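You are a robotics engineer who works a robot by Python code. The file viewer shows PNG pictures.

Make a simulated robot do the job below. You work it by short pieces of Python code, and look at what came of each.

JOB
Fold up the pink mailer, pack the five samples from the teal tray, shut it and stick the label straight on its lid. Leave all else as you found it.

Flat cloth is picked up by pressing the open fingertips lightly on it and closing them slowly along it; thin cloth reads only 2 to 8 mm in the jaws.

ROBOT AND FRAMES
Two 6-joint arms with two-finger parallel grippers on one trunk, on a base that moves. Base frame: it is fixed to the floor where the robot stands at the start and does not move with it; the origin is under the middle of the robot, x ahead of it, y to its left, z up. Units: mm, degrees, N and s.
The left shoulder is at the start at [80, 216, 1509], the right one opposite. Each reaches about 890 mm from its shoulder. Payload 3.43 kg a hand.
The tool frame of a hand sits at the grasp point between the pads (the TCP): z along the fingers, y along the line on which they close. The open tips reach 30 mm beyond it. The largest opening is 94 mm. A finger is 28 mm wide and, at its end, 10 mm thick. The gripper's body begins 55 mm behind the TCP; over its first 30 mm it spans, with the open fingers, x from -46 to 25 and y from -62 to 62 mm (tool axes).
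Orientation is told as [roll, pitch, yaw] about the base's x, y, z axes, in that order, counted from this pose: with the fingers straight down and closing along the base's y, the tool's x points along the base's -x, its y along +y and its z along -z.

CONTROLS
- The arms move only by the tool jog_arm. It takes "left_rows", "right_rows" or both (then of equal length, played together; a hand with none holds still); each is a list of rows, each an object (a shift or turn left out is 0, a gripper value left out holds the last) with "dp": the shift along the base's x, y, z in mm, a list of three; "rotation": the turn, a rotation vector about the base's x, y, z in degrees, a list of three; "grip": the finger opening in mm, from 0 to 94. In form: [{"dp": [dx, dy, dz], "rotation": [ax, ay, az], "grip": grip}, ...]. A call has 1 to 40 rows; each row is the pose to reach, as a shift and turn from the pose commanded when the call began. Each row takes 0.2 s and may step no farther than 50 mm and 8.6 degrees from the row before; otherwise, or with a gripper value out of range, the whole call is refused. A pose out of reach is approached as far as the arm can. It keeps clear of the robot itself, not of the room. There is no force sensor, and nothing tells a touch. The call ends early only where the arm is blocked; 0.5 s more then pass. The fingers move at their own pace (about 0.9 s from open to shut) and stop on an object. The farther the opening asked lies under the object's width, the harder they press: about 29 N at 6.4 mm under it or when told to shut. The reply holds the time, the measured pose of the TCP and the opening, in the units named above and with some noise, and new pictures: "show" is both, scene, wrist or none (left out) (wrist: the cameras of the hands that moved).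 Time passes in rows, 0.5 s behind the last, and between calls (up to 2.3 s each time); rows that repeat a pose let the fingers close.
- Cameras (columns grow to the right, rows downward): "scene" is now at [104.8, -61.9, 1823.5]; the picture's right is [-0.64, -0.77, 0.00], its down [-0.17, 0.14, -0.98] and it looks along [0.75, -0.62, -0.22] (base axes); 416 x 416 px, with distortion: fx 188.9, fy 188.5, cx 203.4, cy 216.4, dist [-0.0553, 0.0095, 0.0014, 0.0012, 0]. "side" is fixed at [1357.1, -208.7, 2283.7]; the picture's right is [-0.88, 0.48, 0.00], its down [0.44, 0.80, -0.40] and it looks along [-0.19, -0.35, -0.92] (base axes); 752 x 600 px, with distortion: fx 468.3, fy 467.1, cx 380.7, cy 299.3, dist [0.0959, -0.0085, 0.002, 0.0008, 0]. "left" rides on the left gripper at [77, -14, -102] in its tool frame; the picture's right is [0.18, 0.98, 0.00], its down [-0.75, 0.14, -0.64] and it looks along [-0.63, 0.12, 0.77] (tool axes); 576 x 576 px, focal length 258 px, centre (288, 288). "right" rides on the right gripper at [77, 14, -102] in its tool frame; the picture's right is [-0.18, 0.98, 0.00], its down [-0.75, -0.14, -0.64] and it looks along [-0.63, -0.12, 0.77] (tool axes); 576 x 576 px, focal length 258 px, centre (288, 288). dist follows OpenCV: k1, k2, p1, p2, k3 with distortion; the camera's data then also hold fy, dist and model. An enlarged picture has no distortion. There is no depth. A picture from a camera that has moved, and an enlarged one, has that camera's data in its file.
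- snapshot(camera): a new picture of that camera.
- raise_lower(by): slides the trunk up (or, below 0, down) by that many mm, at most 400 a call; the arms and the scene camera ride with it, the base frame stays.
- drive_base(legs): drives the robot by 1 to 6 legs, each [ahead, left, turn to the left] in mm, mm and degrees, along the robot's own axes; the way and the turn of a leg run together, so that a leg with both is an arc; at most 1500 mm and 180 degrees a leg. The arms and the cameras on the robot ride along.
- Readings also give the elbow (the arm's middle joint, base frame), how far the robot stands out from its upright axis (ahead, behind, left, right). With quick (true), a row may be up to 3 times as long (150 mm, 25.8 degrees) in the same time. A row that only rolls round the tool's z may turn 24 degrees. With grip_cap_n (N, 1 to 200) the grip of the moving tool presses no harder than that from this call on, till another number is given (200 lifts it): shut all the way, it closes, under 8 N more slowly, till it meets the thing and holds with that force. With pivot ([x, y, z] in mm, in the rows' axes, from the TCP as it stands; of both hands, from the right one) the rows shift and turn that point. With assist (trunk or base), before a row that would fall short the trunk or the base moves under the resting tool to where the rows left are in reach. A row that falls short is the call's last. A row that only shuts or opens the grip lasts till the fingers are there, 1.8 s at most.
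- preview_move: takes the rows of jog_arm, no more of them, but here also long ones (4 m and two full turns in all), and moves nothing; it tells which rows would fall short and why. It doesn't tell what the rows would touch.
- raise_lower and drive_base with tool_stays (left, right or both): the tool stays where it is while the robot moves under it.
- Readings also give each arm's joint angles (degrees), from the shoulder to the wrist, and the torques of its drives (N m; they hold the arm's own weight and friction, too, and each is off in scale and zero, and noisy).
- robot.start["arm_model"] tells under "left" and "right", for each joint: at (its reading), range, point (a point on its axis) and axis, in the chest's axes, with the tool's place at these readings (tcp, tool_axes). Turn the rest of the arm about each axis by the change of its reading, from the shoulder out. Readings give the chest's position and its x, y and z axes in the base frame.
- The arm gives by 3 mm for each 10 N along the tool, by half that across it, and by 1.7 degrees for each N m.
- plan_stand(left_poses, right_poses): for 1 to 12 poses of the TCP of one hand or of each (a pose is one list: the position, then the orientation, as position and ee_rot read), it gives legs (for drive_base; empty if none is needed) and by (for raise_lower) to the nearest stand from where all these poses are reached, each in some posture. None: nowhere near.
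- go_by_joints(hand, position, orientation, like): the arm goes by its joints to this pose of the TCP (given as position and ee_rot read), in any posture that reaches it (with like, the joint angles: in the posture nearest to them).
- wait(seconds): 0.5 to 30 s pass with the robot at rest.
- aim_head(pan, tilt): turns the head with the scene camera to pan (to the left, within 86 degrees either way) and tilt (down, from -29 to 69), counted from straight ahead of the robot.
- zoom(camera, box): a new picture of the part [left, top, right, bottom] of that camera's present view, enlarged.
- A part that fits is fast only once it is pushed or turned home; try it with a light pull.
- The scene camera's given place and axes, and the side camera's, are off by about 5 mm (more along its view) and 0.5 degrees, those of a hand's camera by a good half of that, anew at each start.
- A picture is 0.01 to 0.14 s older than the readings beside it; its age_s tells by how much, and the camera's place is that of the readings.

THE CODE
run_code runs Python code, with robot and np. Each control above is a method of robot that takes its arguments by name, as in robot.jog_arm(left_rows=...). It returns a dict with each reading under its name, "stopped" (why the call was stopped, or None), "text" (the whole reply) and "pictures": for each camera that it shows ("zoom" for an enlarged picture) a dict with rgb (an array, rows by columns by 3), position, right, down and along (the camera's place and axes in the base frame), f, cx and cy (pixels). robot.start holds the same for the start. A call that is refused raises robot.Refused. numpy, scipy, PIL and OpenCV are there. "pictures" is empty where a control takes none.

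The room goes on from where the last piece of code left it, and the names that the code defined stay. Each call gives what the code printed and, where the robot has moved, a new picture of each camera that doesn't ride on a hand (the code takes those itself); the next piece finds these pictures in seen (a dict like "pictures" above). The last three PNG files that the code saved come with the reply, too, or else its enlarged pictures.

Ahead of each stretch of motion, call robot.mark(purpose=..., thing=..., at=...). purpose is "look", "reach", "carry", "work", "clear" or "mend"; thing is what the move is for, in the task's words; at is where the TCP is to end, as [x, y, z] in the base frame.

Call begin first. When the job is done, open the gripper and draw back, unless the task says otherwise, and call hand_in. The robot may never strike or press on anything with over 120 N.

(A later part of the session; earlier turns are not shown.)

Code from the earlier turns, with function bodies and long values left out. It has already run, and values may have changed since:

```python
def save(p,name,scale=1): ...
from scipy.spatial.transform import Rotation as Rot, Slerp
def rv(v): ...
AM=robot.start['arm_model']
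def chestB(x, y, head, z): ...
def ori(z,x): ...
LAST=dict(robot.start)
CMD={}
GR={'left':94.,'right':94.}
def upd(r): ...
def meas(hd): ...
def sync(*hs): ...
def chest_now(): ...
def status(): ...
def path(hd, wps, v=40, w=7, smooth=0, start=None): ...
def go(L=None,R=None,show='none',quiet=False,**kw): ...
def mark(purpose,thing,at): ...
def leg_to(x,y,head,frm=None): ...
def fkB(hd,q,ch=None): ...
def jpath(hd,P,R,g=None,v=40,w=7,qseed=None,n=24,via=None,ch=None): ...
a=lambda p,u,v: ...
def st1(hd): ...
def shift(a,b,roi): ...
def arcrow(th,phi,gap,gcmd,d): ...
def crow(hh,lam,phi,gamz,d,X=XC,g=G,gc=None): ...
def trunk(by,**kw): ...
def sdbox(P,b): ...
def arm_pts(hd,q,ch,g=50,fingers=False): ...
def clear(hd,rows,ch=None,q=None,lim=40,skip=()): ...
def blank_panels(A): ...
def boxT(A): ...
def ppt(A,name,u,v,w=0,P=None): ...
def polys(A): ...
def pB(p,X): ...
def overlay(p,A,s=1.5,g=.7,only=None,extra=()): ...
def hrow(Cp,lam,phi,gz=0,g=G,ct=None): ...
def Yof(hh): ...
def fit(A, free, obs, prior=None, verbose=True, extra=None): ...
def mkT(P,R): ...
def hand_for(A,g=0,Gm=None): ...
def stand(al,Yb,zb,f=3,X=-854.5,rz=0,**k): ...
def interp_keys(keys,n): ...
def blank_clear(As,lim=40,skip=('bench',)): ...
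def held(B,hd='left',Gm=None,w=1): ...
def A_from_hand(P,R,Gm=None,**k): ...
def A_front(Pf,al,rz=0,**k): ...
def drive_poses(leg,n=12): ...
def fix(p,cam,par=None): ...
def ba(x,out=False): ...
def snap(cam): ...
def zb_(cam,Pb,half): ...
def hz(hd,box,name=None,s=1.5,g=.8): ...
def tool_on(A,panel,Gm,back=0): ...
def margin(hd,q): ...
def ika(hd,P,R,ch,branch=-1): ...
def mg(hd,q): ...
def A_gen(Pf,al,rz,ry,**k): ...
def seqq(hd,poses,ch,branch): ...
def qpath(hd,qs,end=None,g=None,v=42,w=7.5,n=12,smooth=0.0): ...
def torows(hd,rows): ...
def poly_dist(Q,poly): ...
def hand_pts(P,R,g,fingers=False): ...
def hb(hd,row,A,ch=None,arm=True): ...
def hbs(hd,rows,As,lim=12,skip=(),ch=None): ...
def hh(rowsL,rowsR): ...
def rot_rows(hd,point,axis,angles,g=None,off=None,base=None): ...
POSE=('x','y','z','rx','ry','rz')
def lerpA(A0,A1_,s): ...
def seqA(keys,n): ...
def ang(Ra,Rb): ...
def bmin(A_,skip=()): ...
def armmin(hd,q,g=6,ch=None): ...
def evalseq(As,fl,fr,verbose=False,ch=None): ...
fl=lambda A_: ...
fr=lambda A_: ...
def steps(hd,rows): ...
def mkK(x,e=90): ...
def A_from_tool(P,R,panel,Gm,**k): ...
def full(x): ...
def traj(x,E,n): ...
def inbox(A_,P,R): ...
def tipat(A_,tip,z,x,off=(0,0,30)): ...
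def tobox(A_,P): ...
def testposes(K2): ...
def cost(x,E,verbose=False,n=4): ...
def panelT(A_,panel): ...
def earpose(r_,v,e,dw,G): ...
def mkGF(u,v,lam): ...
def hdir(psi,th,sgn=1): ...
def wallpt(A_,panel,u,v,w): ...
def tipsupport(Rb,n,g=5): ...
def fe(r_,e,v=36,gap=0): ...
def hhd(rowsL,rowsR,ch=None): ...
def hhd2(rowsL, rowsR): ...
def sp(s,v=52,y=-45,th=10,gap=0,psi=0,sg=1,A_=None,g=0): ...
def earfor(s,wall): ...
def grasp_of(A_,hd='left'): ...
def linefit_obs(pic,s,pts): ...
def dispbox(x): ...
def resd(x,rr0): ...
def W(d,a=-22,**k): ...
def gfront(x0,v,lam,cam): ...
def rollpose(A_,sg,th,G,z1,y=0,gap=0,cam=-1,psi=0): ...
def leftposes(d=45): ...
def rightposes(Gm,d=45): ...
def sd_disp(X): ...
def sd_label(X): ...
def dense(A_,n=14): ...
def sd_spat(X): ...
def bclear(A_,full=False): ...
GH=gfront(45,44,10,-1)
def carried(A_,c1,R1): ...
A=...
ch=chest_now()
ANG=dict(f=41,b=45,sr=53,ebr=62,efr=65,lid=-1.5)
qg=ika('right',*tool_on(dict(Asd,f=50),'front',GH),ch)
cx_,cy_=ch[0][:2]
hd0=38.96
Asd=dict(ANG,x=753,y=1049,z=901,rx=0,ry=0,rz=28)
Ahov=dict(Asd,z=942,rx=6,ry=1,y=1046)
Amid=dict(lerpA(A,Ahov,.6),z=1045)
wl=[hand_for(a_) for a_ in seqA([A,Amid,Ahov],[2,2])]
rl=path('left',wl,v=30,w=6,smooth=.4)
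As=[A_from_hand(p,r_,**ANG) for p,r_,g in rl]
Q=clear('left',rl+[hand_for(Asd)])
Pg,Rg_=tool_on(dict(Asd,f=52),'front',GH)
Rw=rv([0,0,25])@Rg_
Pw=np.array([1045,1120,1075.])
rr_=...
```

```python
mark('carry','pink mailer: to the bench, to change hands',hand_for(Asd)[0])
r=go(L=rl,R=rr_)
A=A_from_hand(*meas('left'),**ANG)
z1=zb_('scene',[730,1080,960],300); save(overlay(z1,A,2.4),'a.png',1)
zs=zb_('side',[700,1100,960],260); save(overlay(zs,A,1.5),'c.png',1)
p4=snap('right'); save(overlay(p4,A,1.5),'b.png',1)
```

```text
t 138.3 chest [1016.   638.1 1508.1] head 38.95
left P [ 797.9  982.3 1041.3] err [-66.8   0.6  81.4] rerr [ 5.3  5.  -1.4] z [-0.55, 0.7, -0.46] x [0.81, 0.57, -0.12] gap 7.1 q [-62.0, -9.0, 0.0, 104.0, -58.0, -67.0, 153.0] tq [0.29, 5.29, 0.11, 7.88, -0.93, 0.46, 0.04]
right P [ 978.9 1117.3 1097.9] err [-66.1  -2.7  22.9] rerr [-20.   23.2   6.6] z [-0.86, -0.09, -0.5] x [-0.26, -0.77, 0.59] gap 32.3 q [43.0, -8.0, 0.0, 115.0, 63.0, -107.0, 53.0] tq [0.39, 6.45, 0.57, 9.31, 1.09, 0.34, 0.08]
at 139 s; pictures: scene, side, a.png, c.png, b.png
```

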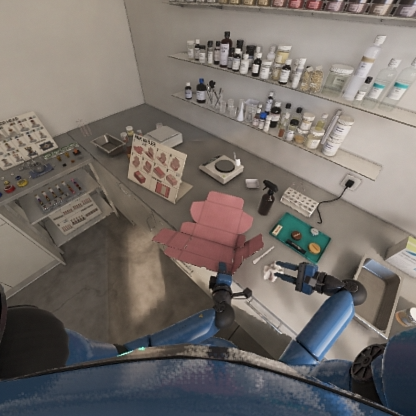

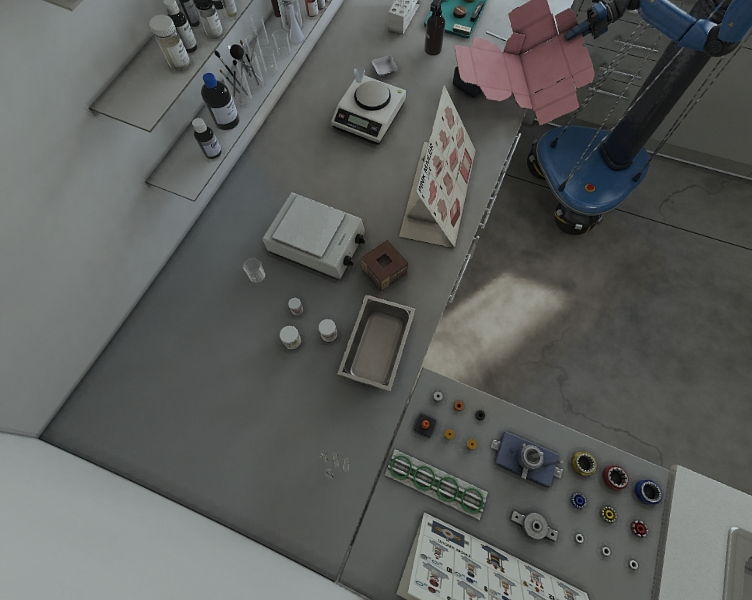

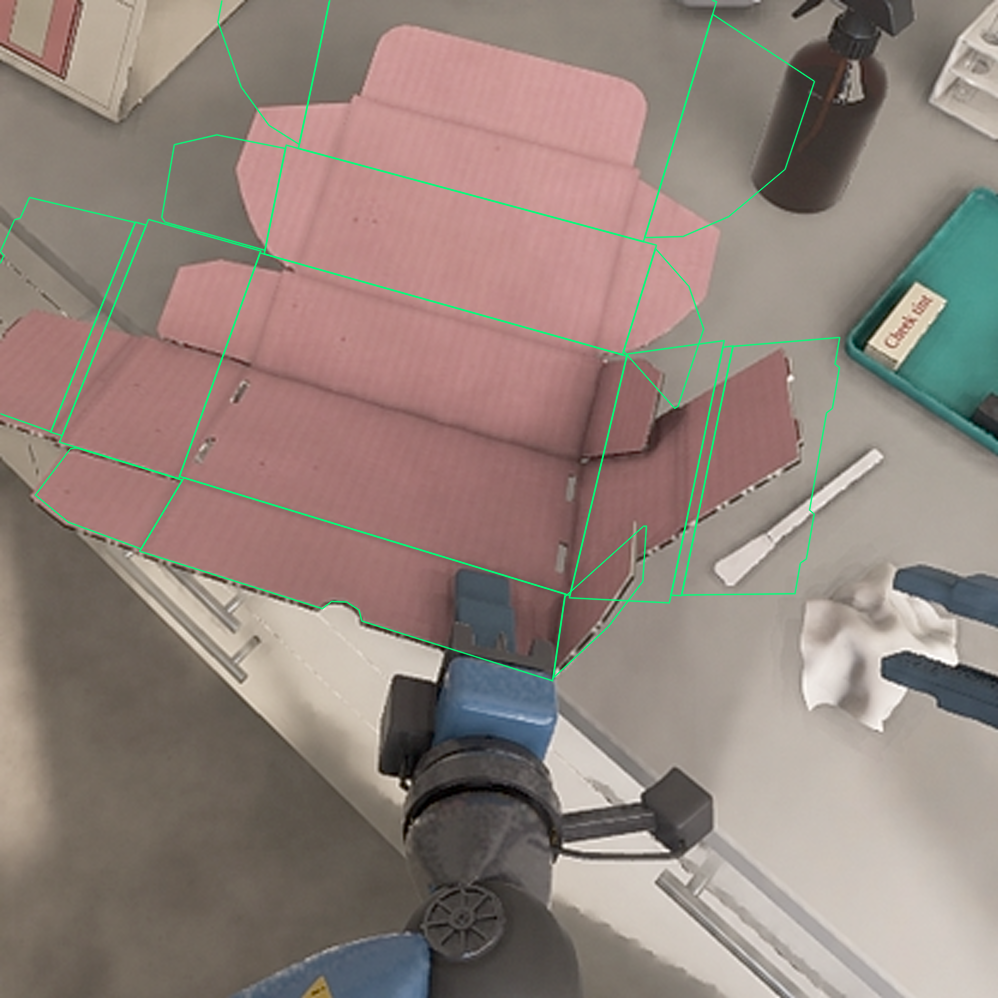

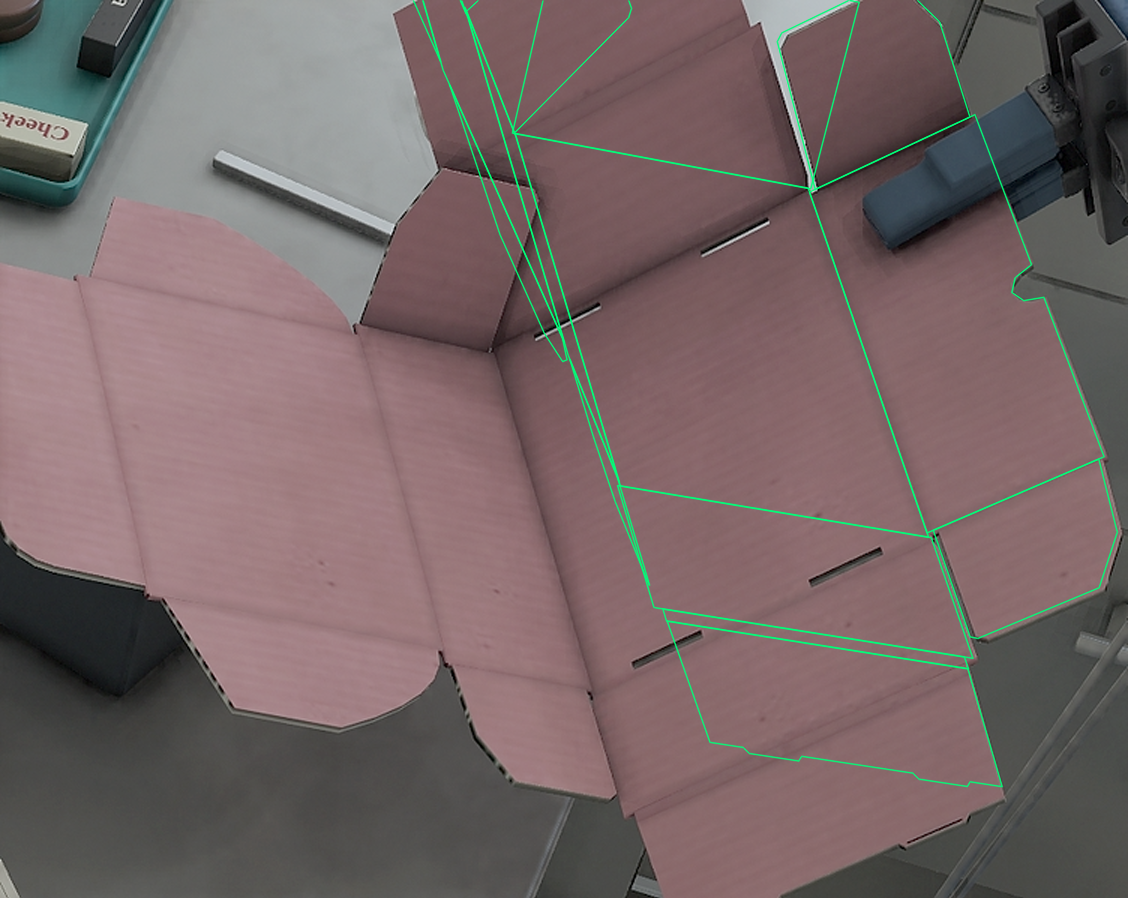

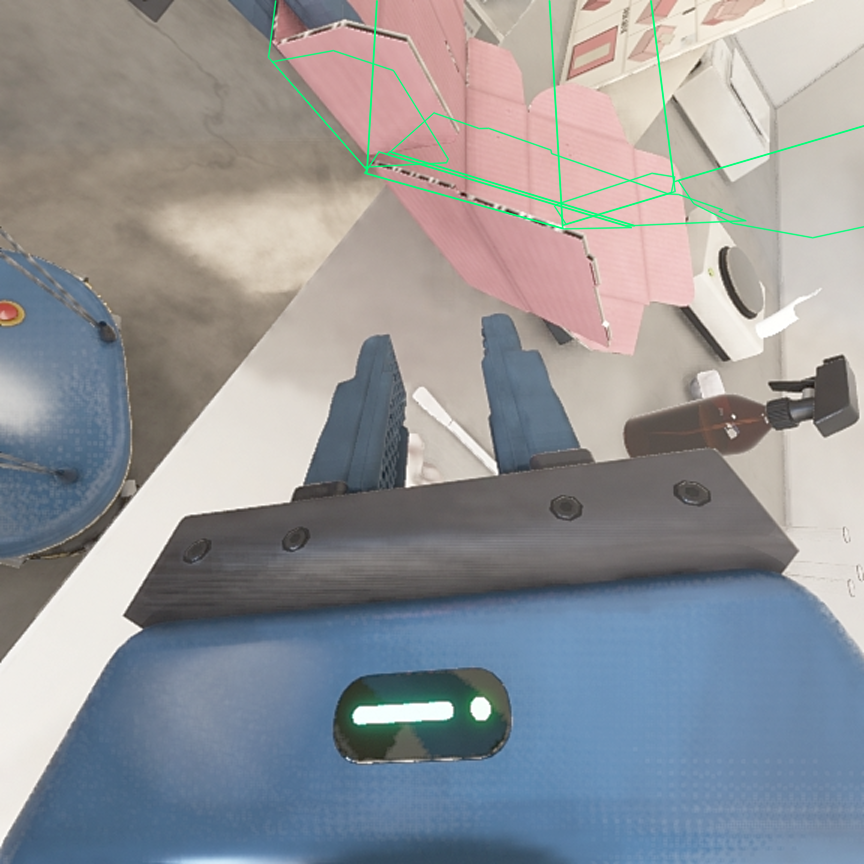

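```python
print(r['text'][:1500]); print(r.get('cut short'))
sync()
s1,s2=2.4,1.5
obs=[(z1,s1,782,351,'ir',-65.7,68.3),(z1,s1,801,462,'ir',65.7,68.3),
(z1,s1,355,95,'lid',-102.5,140),(z1,s1,639,169,'lid',102.5,140),(z1,s1,606,358,'back',110,70.6),(z1,s1,284,270,'back',-110,70.6),(z1,s1,258,108,'dl',111.5,61.3),(z1,s1,719,232,'dr',-111.5,61.3),
(z1,s1,181,480,'base',-111,-72),(z1,s1,140,551,'front',110,70.6),(z1,s1,553,680,'front',-110,70.6),(z1,s1,250,364,'base',-111,72),(z1,s1,583,460,'base',111,72),
(zs,s2,932,535,'base',-111,-72),(zs,s2,1103,459,'front',110,70.6),(zs,s2,591,695,'base',-111,72),(zs,s2,447,665,'back',-110,70.6),(zs,s2,492,350,'base',111,72),(zs,s2,812,189,'base',111,-72),(zs,s2,146,597,'lid',-102.5,140),(zs,s2,77,277,'lid',102.5,140),(zs,s2,1004,799,'il',-65.7,68.3),
(zs,s2,535,190,'ebr',-2.5,65.5),(zs,s2,441,169,'ebr',-52.5,66.5),(zs,s2,781,41,'efr',2.5,65.5),(zs,s2,760,24,'sr',73,72.2)]
A=fit(A_from_hand(*meas('left'),**dict(ANG,f=5)),['x','y','z','rx','ry','rz','f','b','lid','ebr','efr','sr','sl'],obs)
Gn=grasp_of(A); print(bclear(A,True)); X,nm=dense(A); print(X[:,2].min(),nm[X[:,2].argmin()],sd_label(X).min())
save(overlay(z1,A,2.4),'a.png',1);save(overlay(zs,A,1.5),'c.png',1)
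p3=snap('left'); save(overlay(p3,A,1.5),'b.png',1)
```

```text
time_s: 138.3
left_position: [-30.6, -1265.2, 1041.3]
left_ee_rot: [-62.7, -7.1, 72.6]
left_finger_gap: 7.1
left_joint angles: [-61.5, -9.1, 0.0, 104.2, -57.8, -67.3, 153.2]
left_joint torques: [0.29, 5.29, 0.11, 7.88, -0.93, 0.46, 0.04]
left_elbow: [-294.6, -914.7, 1141.7]
left hand out of reach, approached as far as the arm can: row 5 (row 5: the arm would meet the robot's body; short by 24.0 mm and 2.0 degrees)
right_position: [-91.3, -1482.7, 1097.9]
right_ee_rot: [51.9, 35.9, -71.1]
right_finger_gap: 32.3
right_joint angles: [43.0, -8.1, 0.0, 114.9, 63.0, -106.6, 52.7]
right_joint torques: [0.39, 6.45, 0.57, 9.31, 1.09, 0.34, 0.08]
right_elbow: [-395.5, -1345.0, 1143.5]
left joints allow a turn about the tool's z of: [320.0, -20.0]
right joints allow a turn about the tool's z of: [120.0, -220.0]
trunk travel left (down, up): [-840.0, 0.0]
robot x, y, heading: [-414.0, -1123.1, -13.6]
stands out: [439.0, 402.0, 340.0, 485.0]
chest position: [-413.6, -1126.2, 1508.1]
chest axes: [[0.973, -0.2309, -0.0006], [0.2309, 0.973, 0.0002], [0.0005, -0.0004, 1.0]]
head pan, tilt: [5.0, 51.9]
None
{'x': 687.6, 'y': 1040.5, 'z': 986.7, 'rx': -30.0, 'ry': 3.4, 'rz': 28.9, 'f': -1.6, 'b': 45.3, 'lid': -0.4, 'ebr': 59.7, 'efr': 68.9, 'sr': 51.6, 'sl': -0.3} res [2.8 1.2 0.5 0.7 1.  0.2 1.  1.8 1.1 1.7 1.2 1.5 1.6 0.4 1.5 0.8 0.7 0.8
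 1.2 0.1 1.3 0.3 1.4 1.2 1.5 1.4]
tcp in front frame [-68.6  45.9   0.5] z [0.15, -0.99, 0.01] rot from GF0 [ -0.5 -13.3   0. ]
{'disp': (7, 'lid'), 'label': (-1, 'lid')}
944.4167709785376 sr -0.7701805784811313
at 139 s; pictures: a.png, c.png, b.png
```

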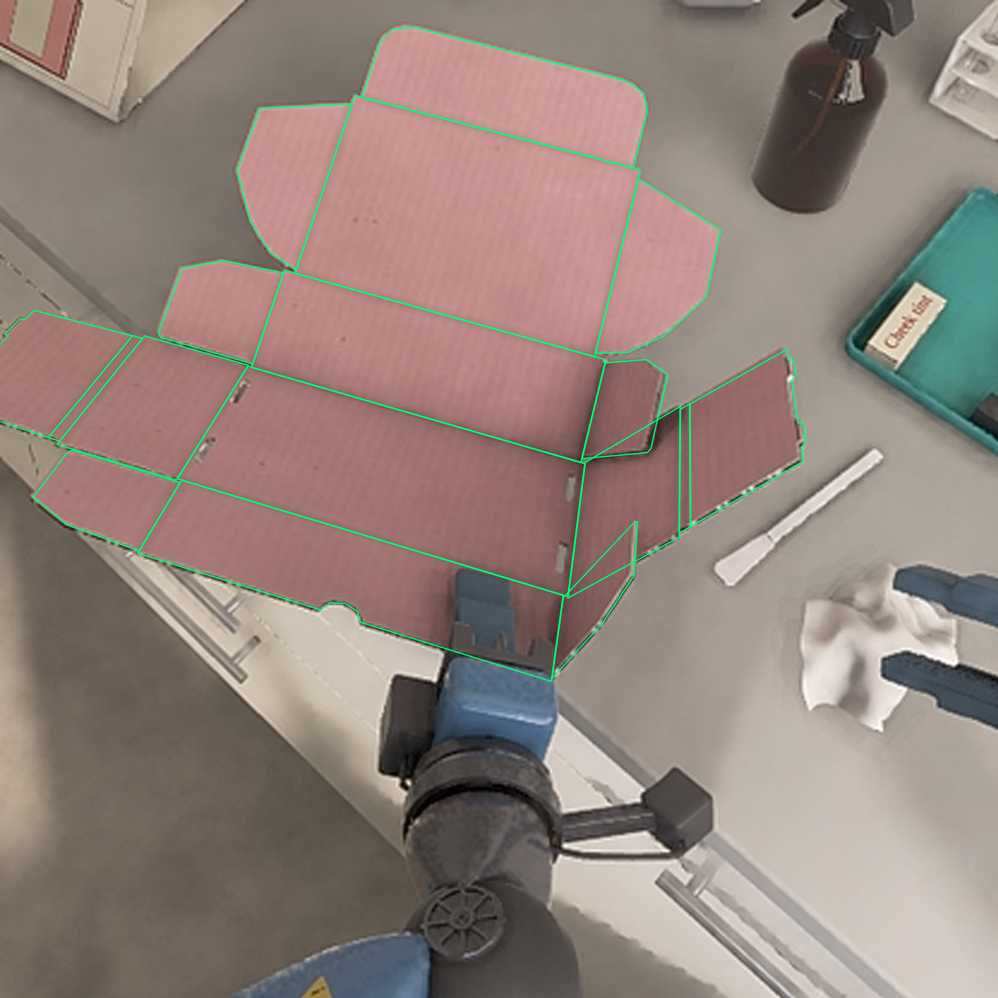

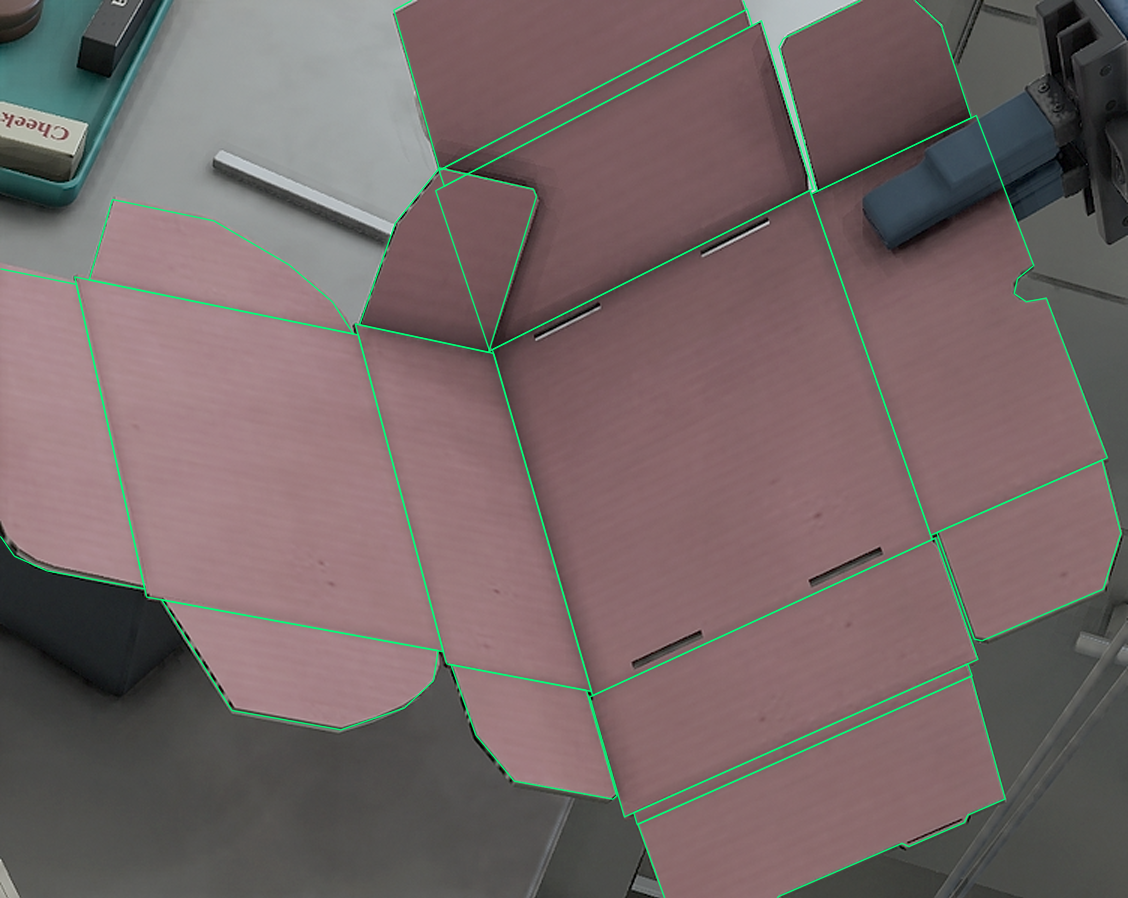

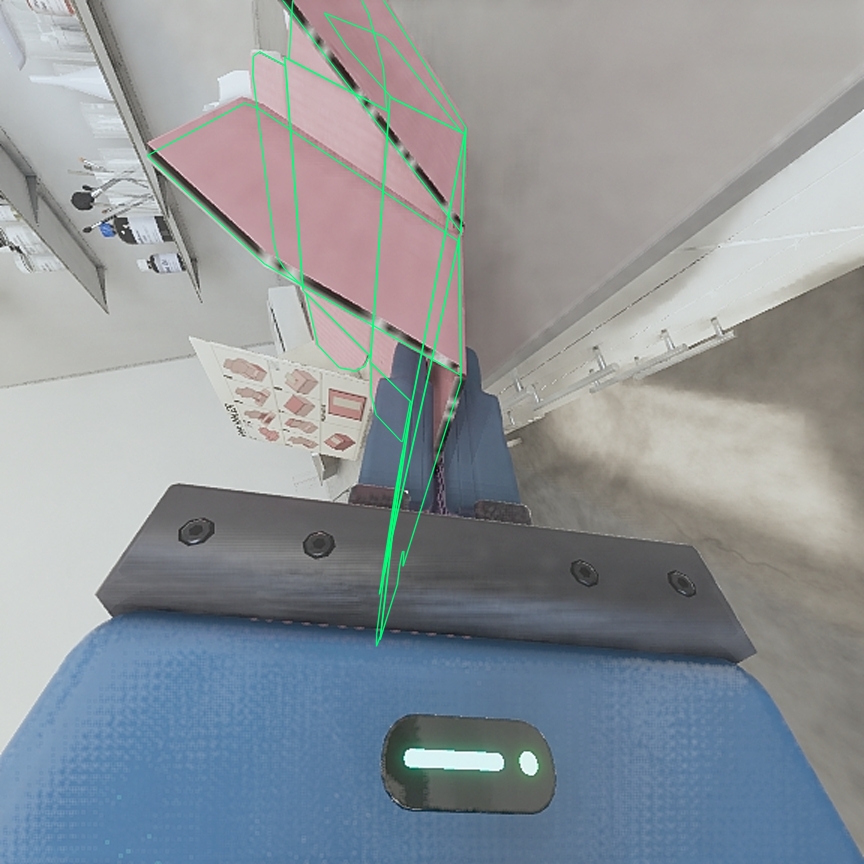

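```python
def landing(site,al):
    """state with the back crease on the bench and the front wall inclined al; f as given by the height"""
    return site
sites=[]
for rz in(15,22,28,35):
  best=[]
  for X in range(740,830,10):
    for Y in(1010,1020,1030,1040,1050):
        A_=dict(ANG,x=X,y=Y,z=901,rz=rz,b=34); com=Y+57*np.cos(np.radians(rz))
        if com>1075: best.append((round(bclear(A_)),X,Y,rz))
  best.sort(reverse=True);print(best[:4],bclear(dict(ANG,x=best[0][1],y=best[0][2],z=901,rz=rz,b=34),True)); sites.append(best[0])
def mgs(hd,q):
    if q is None: return -99
    return min(mg(hd,q),(q[0]+58)*1.5)
LPl=leftposes(40)
res=[]
for X in range(820,1030,40):
  for Y in range(520,700,40):
    for hd_ in(15,22,30,38):
        c=chestB(X,Y,hd_,1508)
        hi=min([mgs('left',ika('left',P,R,c)) for P,R in LPl[5:]]+[mgs('right',ika('right',P,R,c)) for P,R in rightposes(GH,35)[1:3]])
        if hi<9: continue
        for Z in(1300,1350,1400):
            c=chestB(X,Y,hd_,Z)
            lo=[mgs('left',ika('left',P,R,c)) for P,R in LPl[:6]]+[mgs('right',ika('right',*rightposes(GH,35)[0],c))]
            for _,x_,y_,rz in sites:
                A_=dict(ANG,x=x_,y=y_,z=901,rz=rz)
                qs=[ika('left',*hand_for(dict(A_,f=f_))[:2],c) for f_ in(12,55)]
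                ml=[mgs('left',q) if q is not None and q[6]>0 else -99 for q in qs]
                mr=mgs('right',ika('right',*tool_on(dict(A_,f=35),'front',GH),c))
                res.append((round(min(hi,min(lo),min(ml),mr),1),X,Y,hd_,Z,rz,round(hi),np.round(lo).tolist(),np.round(ml).tolist(),round(mr)))
res.sort(reverse=True)
for r_ in res[:16]: print(r_)
```

```text
[(4, 810, 1020, 15), (4, 800, 1020, 15), (4, 790, 1020, 15), (4, 760, 1020, 15)] {'disp': (20, 'dl'), 'label': (6, 'dl'), 'tissue': (4, 'sr'), 'spat': (21, 'back')}
[(6, 780, 1030, 22), (6, 770, 1030, 22), (4, 800, 1030, 22), (4, 790, 1030, 22)] {'disp': (17, 'lid'), 'label': (8, 'lid'), 'tissue': (18, 'sr'), 'spat': (6, 'ebr')}
[(8, 770, 1030, 28), (8, 760, 1030, 28), (5, 780, 1030, 28), (4, 760, 1040, 28)] {'disp': (16, 'lid'), 'label': (8, 'lid'), 'tissue': (28, 'sr'), 'spat': (11, 'sr')}
[(12, 780, 1030, 35), (11, 740, 1030, 35), (10, 750, 1030, 35), (7, 780, 1040, 35)] {'disp': (20, 'lid'), 'label': (13, 'lid'), 'tissue': (22, 'sr'), 'spat': (12, 'sr')}
(np.float64(-20.8), 1020, 600, 30, 1350, 28, 10, [24.0, 15.0, 51.0, 56.0, 37.0, 56.0, 22.0], [-21.0, 2.0], 18)
(np.float64(-20.8), 1020, 600, 30, 1300, 28, 10, [16.0, 8.0, 45.0, 49.0, 41.0, 57.0, 14.0], [-21.0, 2.0], 18)
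(np.float64(-22.0), 1020, 600, 30, 1350, 22, 10, [24.0, 15.0, 51.0, 56.0, 37.0, 56.0, 22.0], [-22.0, 1.0], 9)
(np.float64(-22.0), 1020, 600, 30, 1300, 22, 10, [16.0, 8.0, 45.0, 49.0, 41.0, 57.0, 14.0], [-22.0, 1.0], 9)
(np.float64(-22.4), 1020, 600, 30, 1350, 35, 10, [24.0, 15.0, 51.0, 56.0, 37.0, 56.0, 22.0], [-22.0, -1.0], 34)
(np.float64(-22.4), 1020, 600, 30, 1300, 35, 10, [16.0, 8.0, 45.0, 49.0, 41.0, 57.0, 14.0], [-22.0, -1.0], 18)
(np.float64(-26.0), 1020, 600, 38, 1350, 28, 22, [22.0, 15.0, 53.0, 57.0, 32.0, 54.0, 19.0], [-26.0, -6.0], 24)
(np.float64(-26.0), 1020, 600, 38, 1300, 28, 22, [14.0, 8.0, 47.0, 50.0, 40.0, 56.0, 12.0], [-26.0, -6.0], 16)
(np.float64(-26.2), 900, 560, 22, 1300, 35, 12, [-5.0, -7.0, 52.0, 48.0, 23.0, 38.0, 9.0], [-26.0, -8.0], 12)
(np.float64(-26.6), 1020, 600, 38, 1350, 22, 22, [22.0, 15.0, 53.0, 57.0, 32.0, 54.0, 19.0], [-27.0, -6.0], 14)
(np.float64(-26.6), 1020, 600, 38, 1300, 22, 22, [14.0, 8.0, 47.0, 50.0, 40.0, 56.0, 12.0], [-27.0, -6.0], 14)
(np.float64(-26.7), 900, 600, 15, 1300, 35, 14, [-3.0, -8.0, 35.0, 28.0, 27.0, 42.0, 9.0], [-27.0, -6.0], 11)
(np.float64(-26.8), 900, 560, 22, 1300, 28, 12, [-5.0, -7.0, 52.0, 48.0, 23.0, 38.0, 9.0], [-27.0, -7.0], 12)
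(np.float64(-27.7), 980, 560, 38, 1350, 28, 11, [14.0, 10.0, 56.0, 53.0, 29.0, 46.0, 17.0], [-28.0, -10.0], 28)
(np.float64(-27.7), 980, 560, 38, 1300, 28, 11, [6.0, 3.0, 53.0, 55.0, 33.0, 47.0, 10.0], [-28.0, -10.0], 12)
(np.float64(-27.8), 940, 560, 30, 1350, 28, 19, [6.0, 4.0, 54.0, 51.0, 25.0, 41.0, 16.0], [-28.0, -9.0], 28)
at 139 s; pictures: none, as the robot has not moved
```

```python
res=[]
for X in range(780,1030,40):
  for Y in range(400,640,40):
    for hd_ in(15,22,30,39):
        for Z in(1250,1300,1350,1400):
            c=chestB(X,Y,hd_,Z)
            for x_,y_,rz in((765,1030,28),(745,1030,35),(775,1030,22)):
                A_=dict(ANG,x=x_,y=y_,z=901,rz=rz)
                qs=[ika('left',*hand_for(dict(A_,f=f_))[:2],c) for f_ in(12,40)]
                ml=[mgs('left',q) if q is not None and q[6]>0 else -99 for q in qs]
                if min(ml)<6: continue
                mr=mgs('right',ika('right',*tool_on(dict(A_,f=25),'front',GH),c))
                res.append((round(np.hypot(X-1016,Y-638)+4*abs(hd_-39)+.5*(1508-Z)),X,Y,hd_,Z,rz,np.round(ml).tolist(),round(mr),qs[0].round().tolist(),round(armmin('left',qs[0],6,c)[0])))
res.sort()
for r_ in res[:16]: print(r_)
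```

```text
(343, 1020, 520, 15, 1250, 35, [9.0, 12.0], 32, [-52.0, 2.0, 0.0, 107.0, -76.0, -85.0, 158.0], 60)
(355, 1020, 480, 22, 1250, 35, [7.0, 16.0], 43, [-53.0, 10.0, 0.0, 96.0, -74.0, -80.0, 159.0], 60)
(358, 1020, 480, 15, 1300, 22, [9.0, 22.0], 27, [-50.0, -3.0, 0.0, 103.0, -73.0, -69.0, 163.0], 114)
(358, 1020, 480, 15, 1300, 28, [7.0, 22.0], 34, [-50.0, 1.0, 0.0, 98.0, -75.0, -75.0, 165.0], 89)
(370, 1020, 440, 22, 1300, 22, [9.0, 18.0], 45, [-52.0, 6.0, 0.0, 92.0, -72.0, -64.0, 163.0], 114)
(370, 1020, 440, 22, 1300, 28, [6.0, 18.0], 44, [-52.0, 10.0, 0.0, 87.0, -74.0, -69.0, 166.0], 89)
(383, 1020, 480, 15, 1250, 22, [11.0, 19.0], 27, [-50.0, -2.0, 0.0, 111.0, -70.0, -72.0, 154.0], 114)
(383, 1020, 480, 15, 1250, 28, [12.0, 17.0], 34, [-50.0, 2.0, 0.0, 106.0, -73.0, -77.0, 156.0], 89)
(383, 1020, 480, 15, 1250, 35, [13.0, 15.0], 41, [-48.0, 7.0, 0.0, 101.0, -75.0, -82.0, 159.0], 60)
(387, 980, 480, 15, 1250, 35, [7.0, 13.0], 44, [-53.0, 10.0, 0.0, 96.0, -76.0, -86.0, 161.0], 60)
(395, 1020, 440, 22, 1250, 22, [9.0, 18.0], 45, [-52.0, 7.0, 0.0, 100.0, -69.0, -67.0, 153.0], 114)
(395, 1020, 440, 22, 1250, 28, [9.0, 18.0], 47, [-52.0, 11.0, 0.0, 95.0, -72.0, -72.0, 157.0], 89)
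(395, 1020, 440, 22, 1250, 35, [11.0, 19.0], 53, [-51.0, 16.0, 0.0, 88.0, -74.0, -77.0, 160.0], 60)
(398, 1020, 440, 15, 1300, 22, [10.0, 26.0], 36, [-47.0, 2.0, 0.0, 97.0, -73.0, -66.0, 162.0], 114)
(398, 1020, 440, 15, 1300, 28, [7.0, 26.0], 42, [-47.0, 6.0, 0.0, 92.0, -75.0, -71.0, 165.0], 89)
(401, 980, 440, 15, 1300, 22, [7.0, 19.0], 43, [-52.0, 6.0, 0.0, 93.0, -74.0, -70.0, 165.0], 114)
at 139 s; pictures: none, as the robot has not moved
```

```python
ch=chest_now()
def gpanel(u0,v0,lam,cam):
    """tool pose in a panel frame: hand leans lam toward +u; camera toward cam*u"""
    l=np.radians(lam); return mkT(np.array([u0,v0,0.]),ori([-np.sin(l),-np.cos(l),0],[cam*np.cos(l),-cam*np.sin(l),0]))
ANG=dict(b=45,sr=52,ebr=60,efr=68,lid=-.5)
def armarm(ql,qr,gl=6,gr=6,c=None):
    c=chest_now() if c is None else c
    Al,ra,_=arm_pts('left',ql,c,gl,True);Ar,rb,_=arm_pts('right',qr,c,gr,True)
    return (np.linalg.norm(Al[:,None]-Ar[None],axis=2)-ra[:,None]-rb[None]).min()
res=[]
ql_now=np.array(LAST['left_joint angles'])
for u0 in(-30,0,25):
 for lam in(0,20,40):
  for cam in(1,-1):
    G_=gpanel(u0,50,lam,cam); q0_=ika('right',*tool_on(A,'ir',G_),ch); qa=ika('right',*tool_on(A,'ir',G_,55),ch)
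    m0=min(mgs('right',q0_),mgs('right',qa))
    if m0<-5: print(u0,lam,cam,'start',round(m0),None if q0_ is None else q0_.round()); continue
    d0=armarm(ql_now,q0_)
    for x_,y_,rz in((753,1049,28),(757,1052,37),(760,1052,47)):
      for f_ in(62,75,90):
        A_=dict(ANG,x=x_,y=y_,z=901,rz=rz,f=f_); ql=ika('left',*hand_for(A_)[:2],ch); qr=ika('right',*tool_on(A_,'ir',G_),ch)
        if ql is None or qr is None or ql[6]<0: continue
        res.append((round(min(m0,mgs('left',ql),mgs('right',qr),min(d0,armarm(ql,qr))*.6),1),u0,lam,cam,rz,f_,round(m0),round(d0),round(mgs('left',ql)),round(mgs('right',qr)),round(armarm(ql,qr)),ql.round().tolist(),qr.round().tolist()))
res.sort(reverse=True)
for r_ in res[:12]: print(r_)
```

```text
0 0 1 start -9 [  15.   27.    0.   68.   46. -119.   22.]
0 0 -1 start -9 [  15.   27.    0.   68.   46. -119. -158.]
25 0 1 start -13 [  15.   23.    0.   77.   48. -122.   25.]
25 0 -1 start -13 [  15.   23.    0.   77.   48. -122. -155.]
(np.float64(6.6), -30, 40, -1, 37, 90, 16, 78, 14, 8, 11, [-48.0, 24.0, 0.0, 65.0, -6.0, -96.0, 136.0], [24.0, -6.0, 0.0, 99.0, 47.0, -67.0, 164.0])
(np.float64(6.5), -30, 40, -1, 47, 90, 16, 78, 15, 15, 11, [-48.0, 28.0, 0.0, 58.0, -5.0, -94.0, 146.0], [23.0, 3.0, 0.0, 90.0, 50.0, -74.0, 157.0])
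(np.float64(5.6), 0, 40, -1, 37, 75, 13, 83, 6, 10, 14, [-54.0, 16.0, 0.0, 75.0, -17.0, -89.0, 143.0], [26.0, -10.0, 0.0, 103.0, 48.0, -69.0, 162.0])
(np.float64(5.6), -30, 40, -1, 37, 75, 16, 78, 6, 8, 31, [-54.0, 16.0, 0.0, 75.0, -17.0, -89.0, 143.0], [24.0, -6.0, 0.0, 99.0, 47.0, -67.0, 164.0])
(np.float64(5.4), 0, 40, -1, 47, 75, 13, 83, 5, 16, 14, [-54.0, 22.0, 0.0, 67.0, -17.0, -90.0, 154.0], [26.0, -1.0, 0.0, 95.0, 50.0, -76.0, 156.0])
(np.float64(5.4), -30, 40, -1, 47, 75, 16, 78, 5, 15, 31, [-54.0, 22.0, 0.0, 67.0, -17.0, -90.0, 154.0], [23.0, 3.0, 0.0, 90.0, 50.0, -74.0, 157.0])
(np.float64(2.6), 25, 40, 1, 47, 75, 10, 87, 5, 37, 4, [-54.0, 22.0, 0.0, 67.0, -17.0, -90.0, 154.0], [28.0, -5.0, 0.0, 98.0, 51.0, -78.0, -26.0])
(np.float64(2.6), 25, 40, 1, 37, 75, 10, 87, 6, 45, 4, [-54.0, 16.0, 0.0, 75.0, -17.0, -89.0, 143.0], [28.0, -14.0, 0.0, 107.0, 49.0, -70.0, -19.0])
(np.float64(2.6), 25, 40, 1, 28, 75, 10, 87, 7, 44, 4, [-53.0, 11.0, 0.0, 82.0, -17.0, -88.0, 133.0], [25.0, -22.0, 0.0, 113.0, 45.0, -60.0, -12.0])
(2.6, -30, 20, 1, 47, 90, 3, 90, 15, 22, 18, [-48.0, 28.0, 0.0, 58.0, -5.0, -94.0, 146.0], [21.0, 13.0, 0.0, 82.0, 42.0, -93.0, -19.0])
(2.6, -30, 20, 1, 47, 75, 3, 90, 5, 22, 20, [-54.0, 22.0, 0.0, 67.0, -17.0, -90.0, 154.0], [21.0, 13.0, 0.0, 82.0, 42.0, -93.0, -19.0])
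(2.6, -30, 20, 1, 37, 90, 3, 90, 14, 26, 18, [-48.0, 24.0, 0.0, 65.0, -6.0, -96.0, 136.0], [23.0, 5.0, 0.0, 93.0, 42.0, -89.0, -12.0])
at 139 s; pictures: none, as the robot has not moved
```

```python
GI=gpanel(-30,50,38,-1)
Pg,Rg_=tool_on(A,'ir',GI); Pa,_=tool_on(A,'ir',GI,75)
qg=ika('right',Pg,Rg_,ch); qa=ika('right',Pa,Rg_,ch); print(Pg,Pa,qg.round(),qa.round(),np.round(LAST['right_joint angles']))
rows=path('right',[(Pa+[15,0,5],Rg_,32),(Pa-(Pa-Pg)*.1,Rg_,32)],v=42,w=8.4)
clear('right',rows); hbs('right',rows,A,30); hhd2([(*CMD['left'],0)],rows); steps('right',rows)
print(robot.preview_move(right_rows=torows('right',rows+[(Pg,Rg_,32)]))['text'][:600])
fl=lambda A_:hand_for(A_); fr=lambda A_:tool_on(A_,'ir',GI)
ang0={k:v for k,v in A.items() if k not in POSE}
GF=mkGF(-68.3,46.1,-13.2)
K0=A_from_hand(*CMD['left'],**ang0)
K1=A_from_hand(CMD['left'][0]+[3,12,0],rv([-6,-5,0])@CMD['left'][1],**dict(ang0,f=30))
K3=dict(ang0,x=758,y=1053,z=901,rx=0,ry=0,rz=46,f=81,sl=0)
K2=dict(K3,z=945,f=72,x=748,y=1050,rz=43,rx=3)
As=seqA([K0,K1,K2,K3],[4,6,3])
print(evalseq(As,fl,fr,True)); print([round(bclear(dict(a_,b=42))) for a_ in As])
rl=[hand_for(a_) for a_ in As]; rr_=[(*fr(a_),0) for a_ in As]; hhd2(rl,rr_); steps('left',rl)
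print(robot.preview_move(left_rows=torows('left',rl))['text'][:600])
```

```text
[ 827.2 1198.4 1049.3] [ 870.3 1201.7 1110.6] [  12.   11.    0.   97.   32.  -92. -152.] [  18.   11.    0.  107.   35. -104. -151.] [  43.   -8.    0.  115.   63. -107.   53.]
right n 18 ikerr 145.2 jump 9 min [  24.   -8.    0.   91.   39. -105.   61.] max [ 42.  10.   0. 119.  62. -95. 172.] end [ 28.  10.   0.  91.  45. -95. 172.]
  clearances {}
   right to blank {('ir', 'fing'): (8.7, 13)}
   L-R {}
  steps right 24.2 8.0
right hand would fall short: row 14, 15, 16, 17, 18, 19 (row 14: joint 6 at its end (1 is at the shoulder); short by 6.0 mm and 7.0 degrees; another posture of the arm reaches the last pose; with assist the robot looks for a place from which the rows are in reach)
[-61  -9   0 105 -55 -68 151] [  12    7    0  103   32  -89 -154] 157 137 35
[-60  -8   0 105 -53 -69 149] [  13    4    0  108   32  -85 -156] 158 146 45
[-60  -7   0 105 -50 -70 147] [  13    1    0  112   31  -81 -159] 158 154 61
[-59  -6   0 105 -48 -70 145] [  13   -2    0  116   32  -77 -162] 158 161 74
[-59  -2   0 103 -44 -77 145] [  15   -3    0  114   35  -76 -168] 152 150 74
[-59   2   0  99 -40 -82 145] [  17   -3    0  112   38  -75 -173] 145 139 69
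[-59   5   0  95 -36 -86 145] [  18   -2    0  109   41  -75 -179] 139 129 66
[-58   9   0  91 -32 -90 146] [ 20  -2   0 107  44 -75 175] 132 119 64
[-57  13   0  86 -27 -92 148] [ 21  -2   0 104  46 -75 170] 125 109 53
[-56  16   0  81 -23 -94 149] [ 23  -1   0 102  49 -76 164] 118 100 41
[-54  18   0  76 -19 -94 149] [ 23   0   0  98  49 -76 162] 109 86 28
[-53  21   0  71 -16 -93 149] [ 23   2   0  94  49 -76 160] 96 71 14
[-52  24   0  65 -12 -92 149] [ 23   3   0  90  49 -75 158] 82 57 1
(-7.070955625539341, np.float64(1.0), np.float64(24.535184818999284), np.float64(462.0470900096059))
[13, 29, 43, 55, 53, 51, 50, 50, 51, 52, 40, 27, 14]
   L-R {('cam', 'body'): (25, 12)}
  steps left 15.6 6.2
left hand would fall short: row 2, 3, 7, 8, 9, 10, 11, 12, 13 (row 2: the arm would meet the robot's body; short by 4.0 mm and 3.0 degrees; another posture of the arm reaches the last pose; with assist the robot looks for a place from which the rows are in reach)
at 139 s; pictures: scene, side
```

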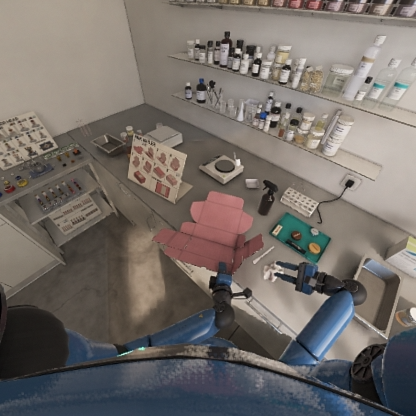

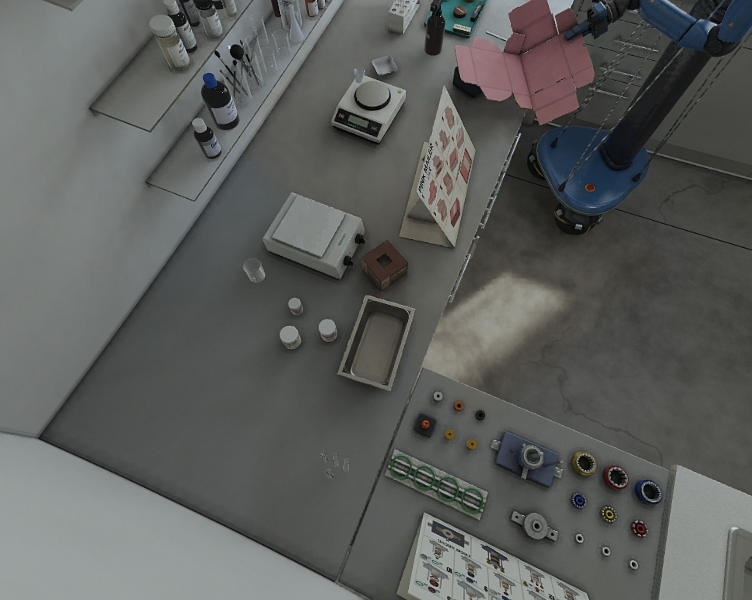

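```python
import re
def pvq(hd,qs):
    rows=[(*fkB(hd,np.array(q,float),ch),GR[hd]) for q in qs]
    t=robot.preview_move(**{hd+'_rows':torows(hd,rows)})['text']; return t
for q2,q4 in((-20,110),(-5,100),(10,85),(25,65),(25,100),(40,50)):
    qs=[[-40,-9,0,104,-40,-67,130],[-30,q2,0,q4,-20,-80,130]]+[[q1,q2,0,q4,-20,-80,130] for q1 in range(-36,-76,-3)]
    t=pvq('left',qs); m=re.search(r'row (\d+)',t); print(q2,q4,qs[int(m.group(1))-1][0] if m else None,t[:200])
print(AM['left']['point'],AM['left']['axis'],AM['left']['at'])
```

```text
-20 110 -63 left hand would fall short: row 12, 13, 14, 15, 16 (row 12: the arm would meet the robot's body; short by 4.0 mm and 1.0 degrees; no clear posture reaches the last pose from here; it does with the bas
-5 100 -63 left hand would fall short: row 12, 13, 14, 15, 16 (row 12: the arm would meet the robot's body; short by 22.0 mm and 3.0 degrees; no clear posture reaches the last pose from here; it does with the ba
10 85 -60 left hand would fall short: row 11, 12, 13, 14, 15, 16 (row 11: the arm would meet the robot's body; short by 26.0 mm and 3.0 degrees; no clear posture reaches the last pose from here; it does with th
25 65 -60 left hand would fall short: row 11, 12, 13, 14, 15, 16 (row 11: the arm would meet the robot's body; short by 31.0 mm and 3.0 degrees; no clear posture reaches the last pose from here; it does with th
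25 100 -60 left hand would fall short: row 11, 12, 13, 14, 15, 16 (row 11: the arm would meet the robot's body; short by 31.0 mm and 3.0 degrees; no clear posture reaches the last pose from here; it does with th
40 50 -57 left hand would fall short: row 10, 11, 12, 13, 14, 15, 16 (row 10: the arm would meet the other arm; short by 12.0 mm and 1.0 degrees; no clear posture reaches the last pose from here; it does with t
[[79.7, 215.7, 102.1], [79.7, 215.7, 0.2], [120.6, 192.4, -97.8], [244.9, 121.3, -310.5], [338.5, 67.7, -301.9], [509.0, -29.8, -212.1], [509.0, -29.8, -282.1]] [[-0.0002, 0.0001, 1.0], [-0.4964, -0.8681, 0.0], [0.0, 0.0, 0.0], [-0.4964, -0.8681, 0.0], [-0.7895, 0.4515, -0.4156], [-0.4964, -0.8681, -0.0001], [-0.0002, 0.0001, 1.0]] [-29.77, 25.65, 0.0, 88.9, 0.0, -114.55, 29.77]
at 139 s; pictures: scene, side
```

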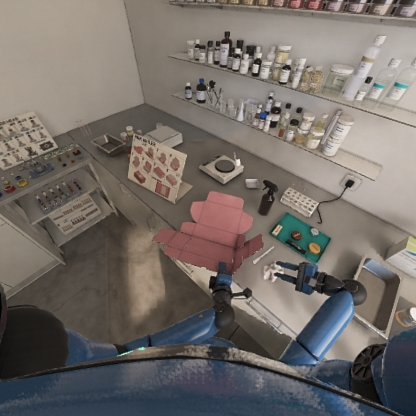

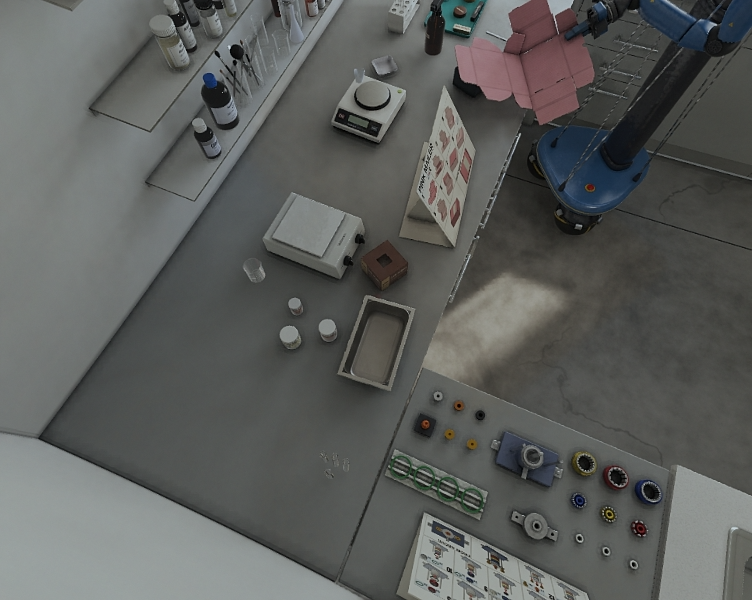

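```python
def mgs(hd,q):
    if q is None: return -99
    return min(mg(hd,q),(q[0]+57)*3)
res=[]
for u0 in(-45,-30,-10,10):
 for lam in(15,25,35,45):
    G_=gpanel(u0,52,lam,1); q0_=ika('right',*tool_on(A,'ir',G_),ch); qa=ika('right',*tool_on(A,'ir',G_,55),ch)
    m0=min(mgs('right',q0_),mgs('right',qa))
    if m0<3: continue
    d0=armarm(ql_now,q0_)
    for x_,y_,rz in((750,1049,28),(750,1050,37),(755,1052,46)):
      for f_ in(74,80,86):
       for s_ in(42,52):
        A_=dict(ANG,x=x_,y=y_,z=901,rz=rz,f=f_,sr=s_); ql=ika('left',*hand_for(A_)[:2],ch); qr=ika('right',*tool_on(A_,'ir',G_),ch)
        if ql is None or qr is None or ql[6]<0: continue
        aa=armarm(ql,qr)
        res.append((round(min(m0*1.5,mgs('left',ql),mgs('right',qr),min(d0,aa)*.4),1),u0,lam,rz,f_,s_,round(m0),round(d0),round(mgs('left',ql)),round(mgs('right',qr)),round(aa),ql.round().tolist(),qr.round().tolist()))
res.sort(reverse=True)
for r_ in res[:14]: print(r_)
```

```text
(np.float64(10.6), 10, 35, 28, 74, 42, 7, 85, 11, 44, 27, [-53.0, 10.0, 0.0, 83.0, -17.0, -88.0, 134.0], [33.0, -15.0, 0.0, 103.0, 55.0, -71.0, -17.0])
(10.5, -45, 25, 46, 86, 42, 7, 88, 22, 27, 34, [-49.0, 25.0, 0.0, 63.0, -8.0, -93.0, 146.0], [25.0, 16.0, 0.0, 70.0, 53.0, -88.0, -24.0])
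(10.5, -45, 25, 46, 80, 42, 7, 88, 16, 27, 36, [-52.0, 23.0, 0.0, 66.0, -13.0, -91.0, 149.0], [25.0, 16.0, 0.0, 70.0, 53.0, -88.0, -24.0])
(10.5, -45, 25, 37, 86, 42, 7, 88, 21, 31, 34, [-49.0, 21.0, 0.0, 70.0, -9.0, -94.0, 137.0], [27.0, 7.0, 0.0, 82.0, 53.0, -84.0, -17.0])
(10.5, -45, 25, 37, 80, 42, 7, 88, 17, 31, 36, [-51.0, 18.0, 0.0, 74.0, -13.0, -92.0, 140.0], [27.0, 7.0, 0.0, 82.0, 53.0, -84.0, -17.0])
(10.5, -45, 25, 28, 86, 42, 7, 88, 20, 35, 34, [-49.0, 17.0, 0.0, 76.0, -9.0, -95.0, 128.0], [29.0, -2.0, 0.0, 93.0, 52.0, -80.0, -12.0])
(10.5, -45, 25, 28, 80, 42, 7, 88, 17, 35, 36, [-51.0, 14.0, 0.0, 80.0, -13.0, -91.0, 131.0], [29.0, -2.0, 0.0, 93.0, 52.0, -80.0, -12.0])
(10.5, -45, 25, 28, 74, 42, 7, 88, 11, 35, 39, [-53.0, 10.0, 0.0, 83.0, -17.0, -88.0, 134.0], [29.0, -2.0, 0.0, 93.0, 52.0, -80.0, -12.0])
(np.float64(10.2), -10, 35, 46, 80, 42, 9, 83, 16, 33, 26, [-52.0, 23.0, 0.0, 66.0, -13.0, -91.0, 149.0], [29.0, 6.0, 0.0, 82.0, 57.0, -82.0, -25.0])
(np.float64(10.2), -10, 35, 37, 80, 42, 9, 83, 17, 38, 26, [-51.0, 18.0, 0.0, 74.0, -13.0, -92.0, 140.0], [30.0, -3.0, 0.0, 92.0, 56.0, -77.0, -20.0])
(np.float64(10.2), -10, 35, 28, 80, 42, 9, 83, 17, 45, 26, [-51.0, 14.0, 0.0, 80.0, -13.0, -91.0, 131.0], [31.0, -12.0, 0.0, 100.0, 55.0, -70.0, -15.0])
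(np.float64(9.9), -30, 35, 28, 86, 42, 12, 82, 20, 46, 25, [-49.0, 17.0, 0.0, 76.0, -9.0, -95.0, 128.0], [30.0, -9.0, 0.0, 98.0, 55.0, -69.0, -14.0])
(np.float64(9.8), -30, 35, 46, 86, 42, 12, 82, 22, 34, 25, [-49.0, 25.0, 0.0, 63.0, -8.0, -93.0, 146.0], [27.0, 8.0, 0.0, 78.0, 57.0, -81.0, -25.0])
(np.float64(9.8), -30, 35, 37, 86, 42, 12, 82, 21, 40, 25, [-49.0, 21.0, 0.0, 70.0, -9.0, -94.0, 137.0], [29.0, -0.0, 0.0, 89.0, 56.0, -75.0, -19.0])
at 139 s; pictures: none, as the robot has not moved
```

```python
GI=gpanel(-38,52,29,1)
Pg,Rg_=tool_on(A,'ir',GI); Pa,_=tool_on(A,'ir',GI,66)
qg=ika('right',Pg,Rg_,ch); qa=ika('right',Pa,Rg_,ch); print(Pg,Pa,qg.round(),qa.round())
rows=path('right',[(Pa,Rg_,34)],v=42,w=8.4)
clear('right',rows); hbs('right',rows,A,30); hhd2([(*CMD['left'],0)],rows); steps('right',rows)
print(robot.preview_move(right_rows=torows('right',rows+[(Pg,Rg_,32)]))['text'][:300])
K0=A_from_hand(*CMD['left'],**ang0)
K1=A_from_hand(CMD['left'][0]+[-22,14,6],rv([-7,-5,0])@CMD['left'][1],**dict(ang0,f=30))
K3=dict(ang0,x=754,y=1052,z=901,rx=0,ry=0,rz=42,f=82,sl=0,sr=46)
K2=dict(K3,z=945,f=74,x=735,y=1050,rz=40,rx=2)
As=seqA([K0,K1,K2,K3],[4,7,3])
print(evalseq(As,fl,fr,True)); print([round(bclear(dict(a_,b=42))) for a_ in As],bclear(dict(K3,b=42),True))
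rl=[hand_for(a_) for a_ in As]; rr_=[(*fr(a_),0) for a_ in As]; hhd2(rl,rr_); steps('left',rl)
pre=[(Pa,Rg_,30),(Pg,Rg_,30)]
print(robot.preview_move(left_rows=torows('left',[(*CMD['left'],0)]*2+rl),right_rows=torows('right',pre+rr_))['text'][:600])
```

```text
[ 824.6 1205.8 1046.6] [ 861.3 1219.  1099.9] [ 14.  16.   0.  88.  36. -98.  25.] [  18.   18.    0.   95.   38. -108.   27.]
right n 6 ikerr 0.0 jump 5 min [  18.   -4.    0.   95.   38. -108.   27.] max [  38.   18.    0.  113.   60. -107.   49.] end [  18.   18.    0.   95.   38. -108.   27.]
  clearances {}
   right to blank {('ir', 'fing'): (6.0, 3)}
   L-R {}
  steps right 25.9 7.9
every row is in reach
[-60  -9   0 105 -55 -67 150] [ 13  14   0  94  36 -96  24] 158 138 29
[-58  -8   0 106 -51 -68 147] [ 13  11   0 100  35 -93  23] 160 150 37
[-56  -8   0 107 -48 -68 143] [ 12   9   0 105  35 -90  22] 161 160 52
[-54  -7   0 107 -45 -69 140] [ 12   6   0 109  34 -86  20] 162 169 52
[-55  -4   0 105 -42 -75 139] [ 13   5   0 107  37 -85  16] 158 158 55
[-55   0   0 103 -39 -80 139] [ 15   5   0 106  39 -84  11] 154 147 58
[-55   3   0 100 -35 -84 139] [ 17   5   0 104  41 -84   6] 149 136 57
[-55   6   0  96 -32 -88 140] [ 19   4   0 102  44 -84   2] 143 125 55
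[-55   9   0  92 -28 -91 141] [ 20   4   0 100  46 -84  -3] 138 114 54
[-54  12   0  88 -24 -93 142] [ 22   4   0  97  48 -84  -7] 132 103 53
[-53  15   0  84 -20 -95 143] [ 24   5   0  95  50 -84 -12] 126 93 42
[-52  17   0  79 -17 -94 144] [ 24   6   0  91  50 -84 -14] 114 78 29
[-52  19   0  74 -14 -94 144] [ 25   6   0  88  50 -83 -17] 100 64 15
[-51  22   0  68 -12 -92 144] [ 25   7   0  84  50 -83 -19] 85 49 1
(19.308234460614727, np.float64(1.0), np.float64(18.16123779085936), np.float64(114.42737828717131))
[12, 28, 41, 50, 47, 46, 43, 42, 43, 43, 44, 34, 23, 16] {'disp': (24, 'lid'), 'label': (16, 'lid'), 'tissue': (18, 'sr'), 'spat': (17, 'sr')}
   L-R {('cam', 'cam'): (18, 12)}
  steps left 14.7 5.5
every row is in reach
at 139 s; pictures: scene, side
```

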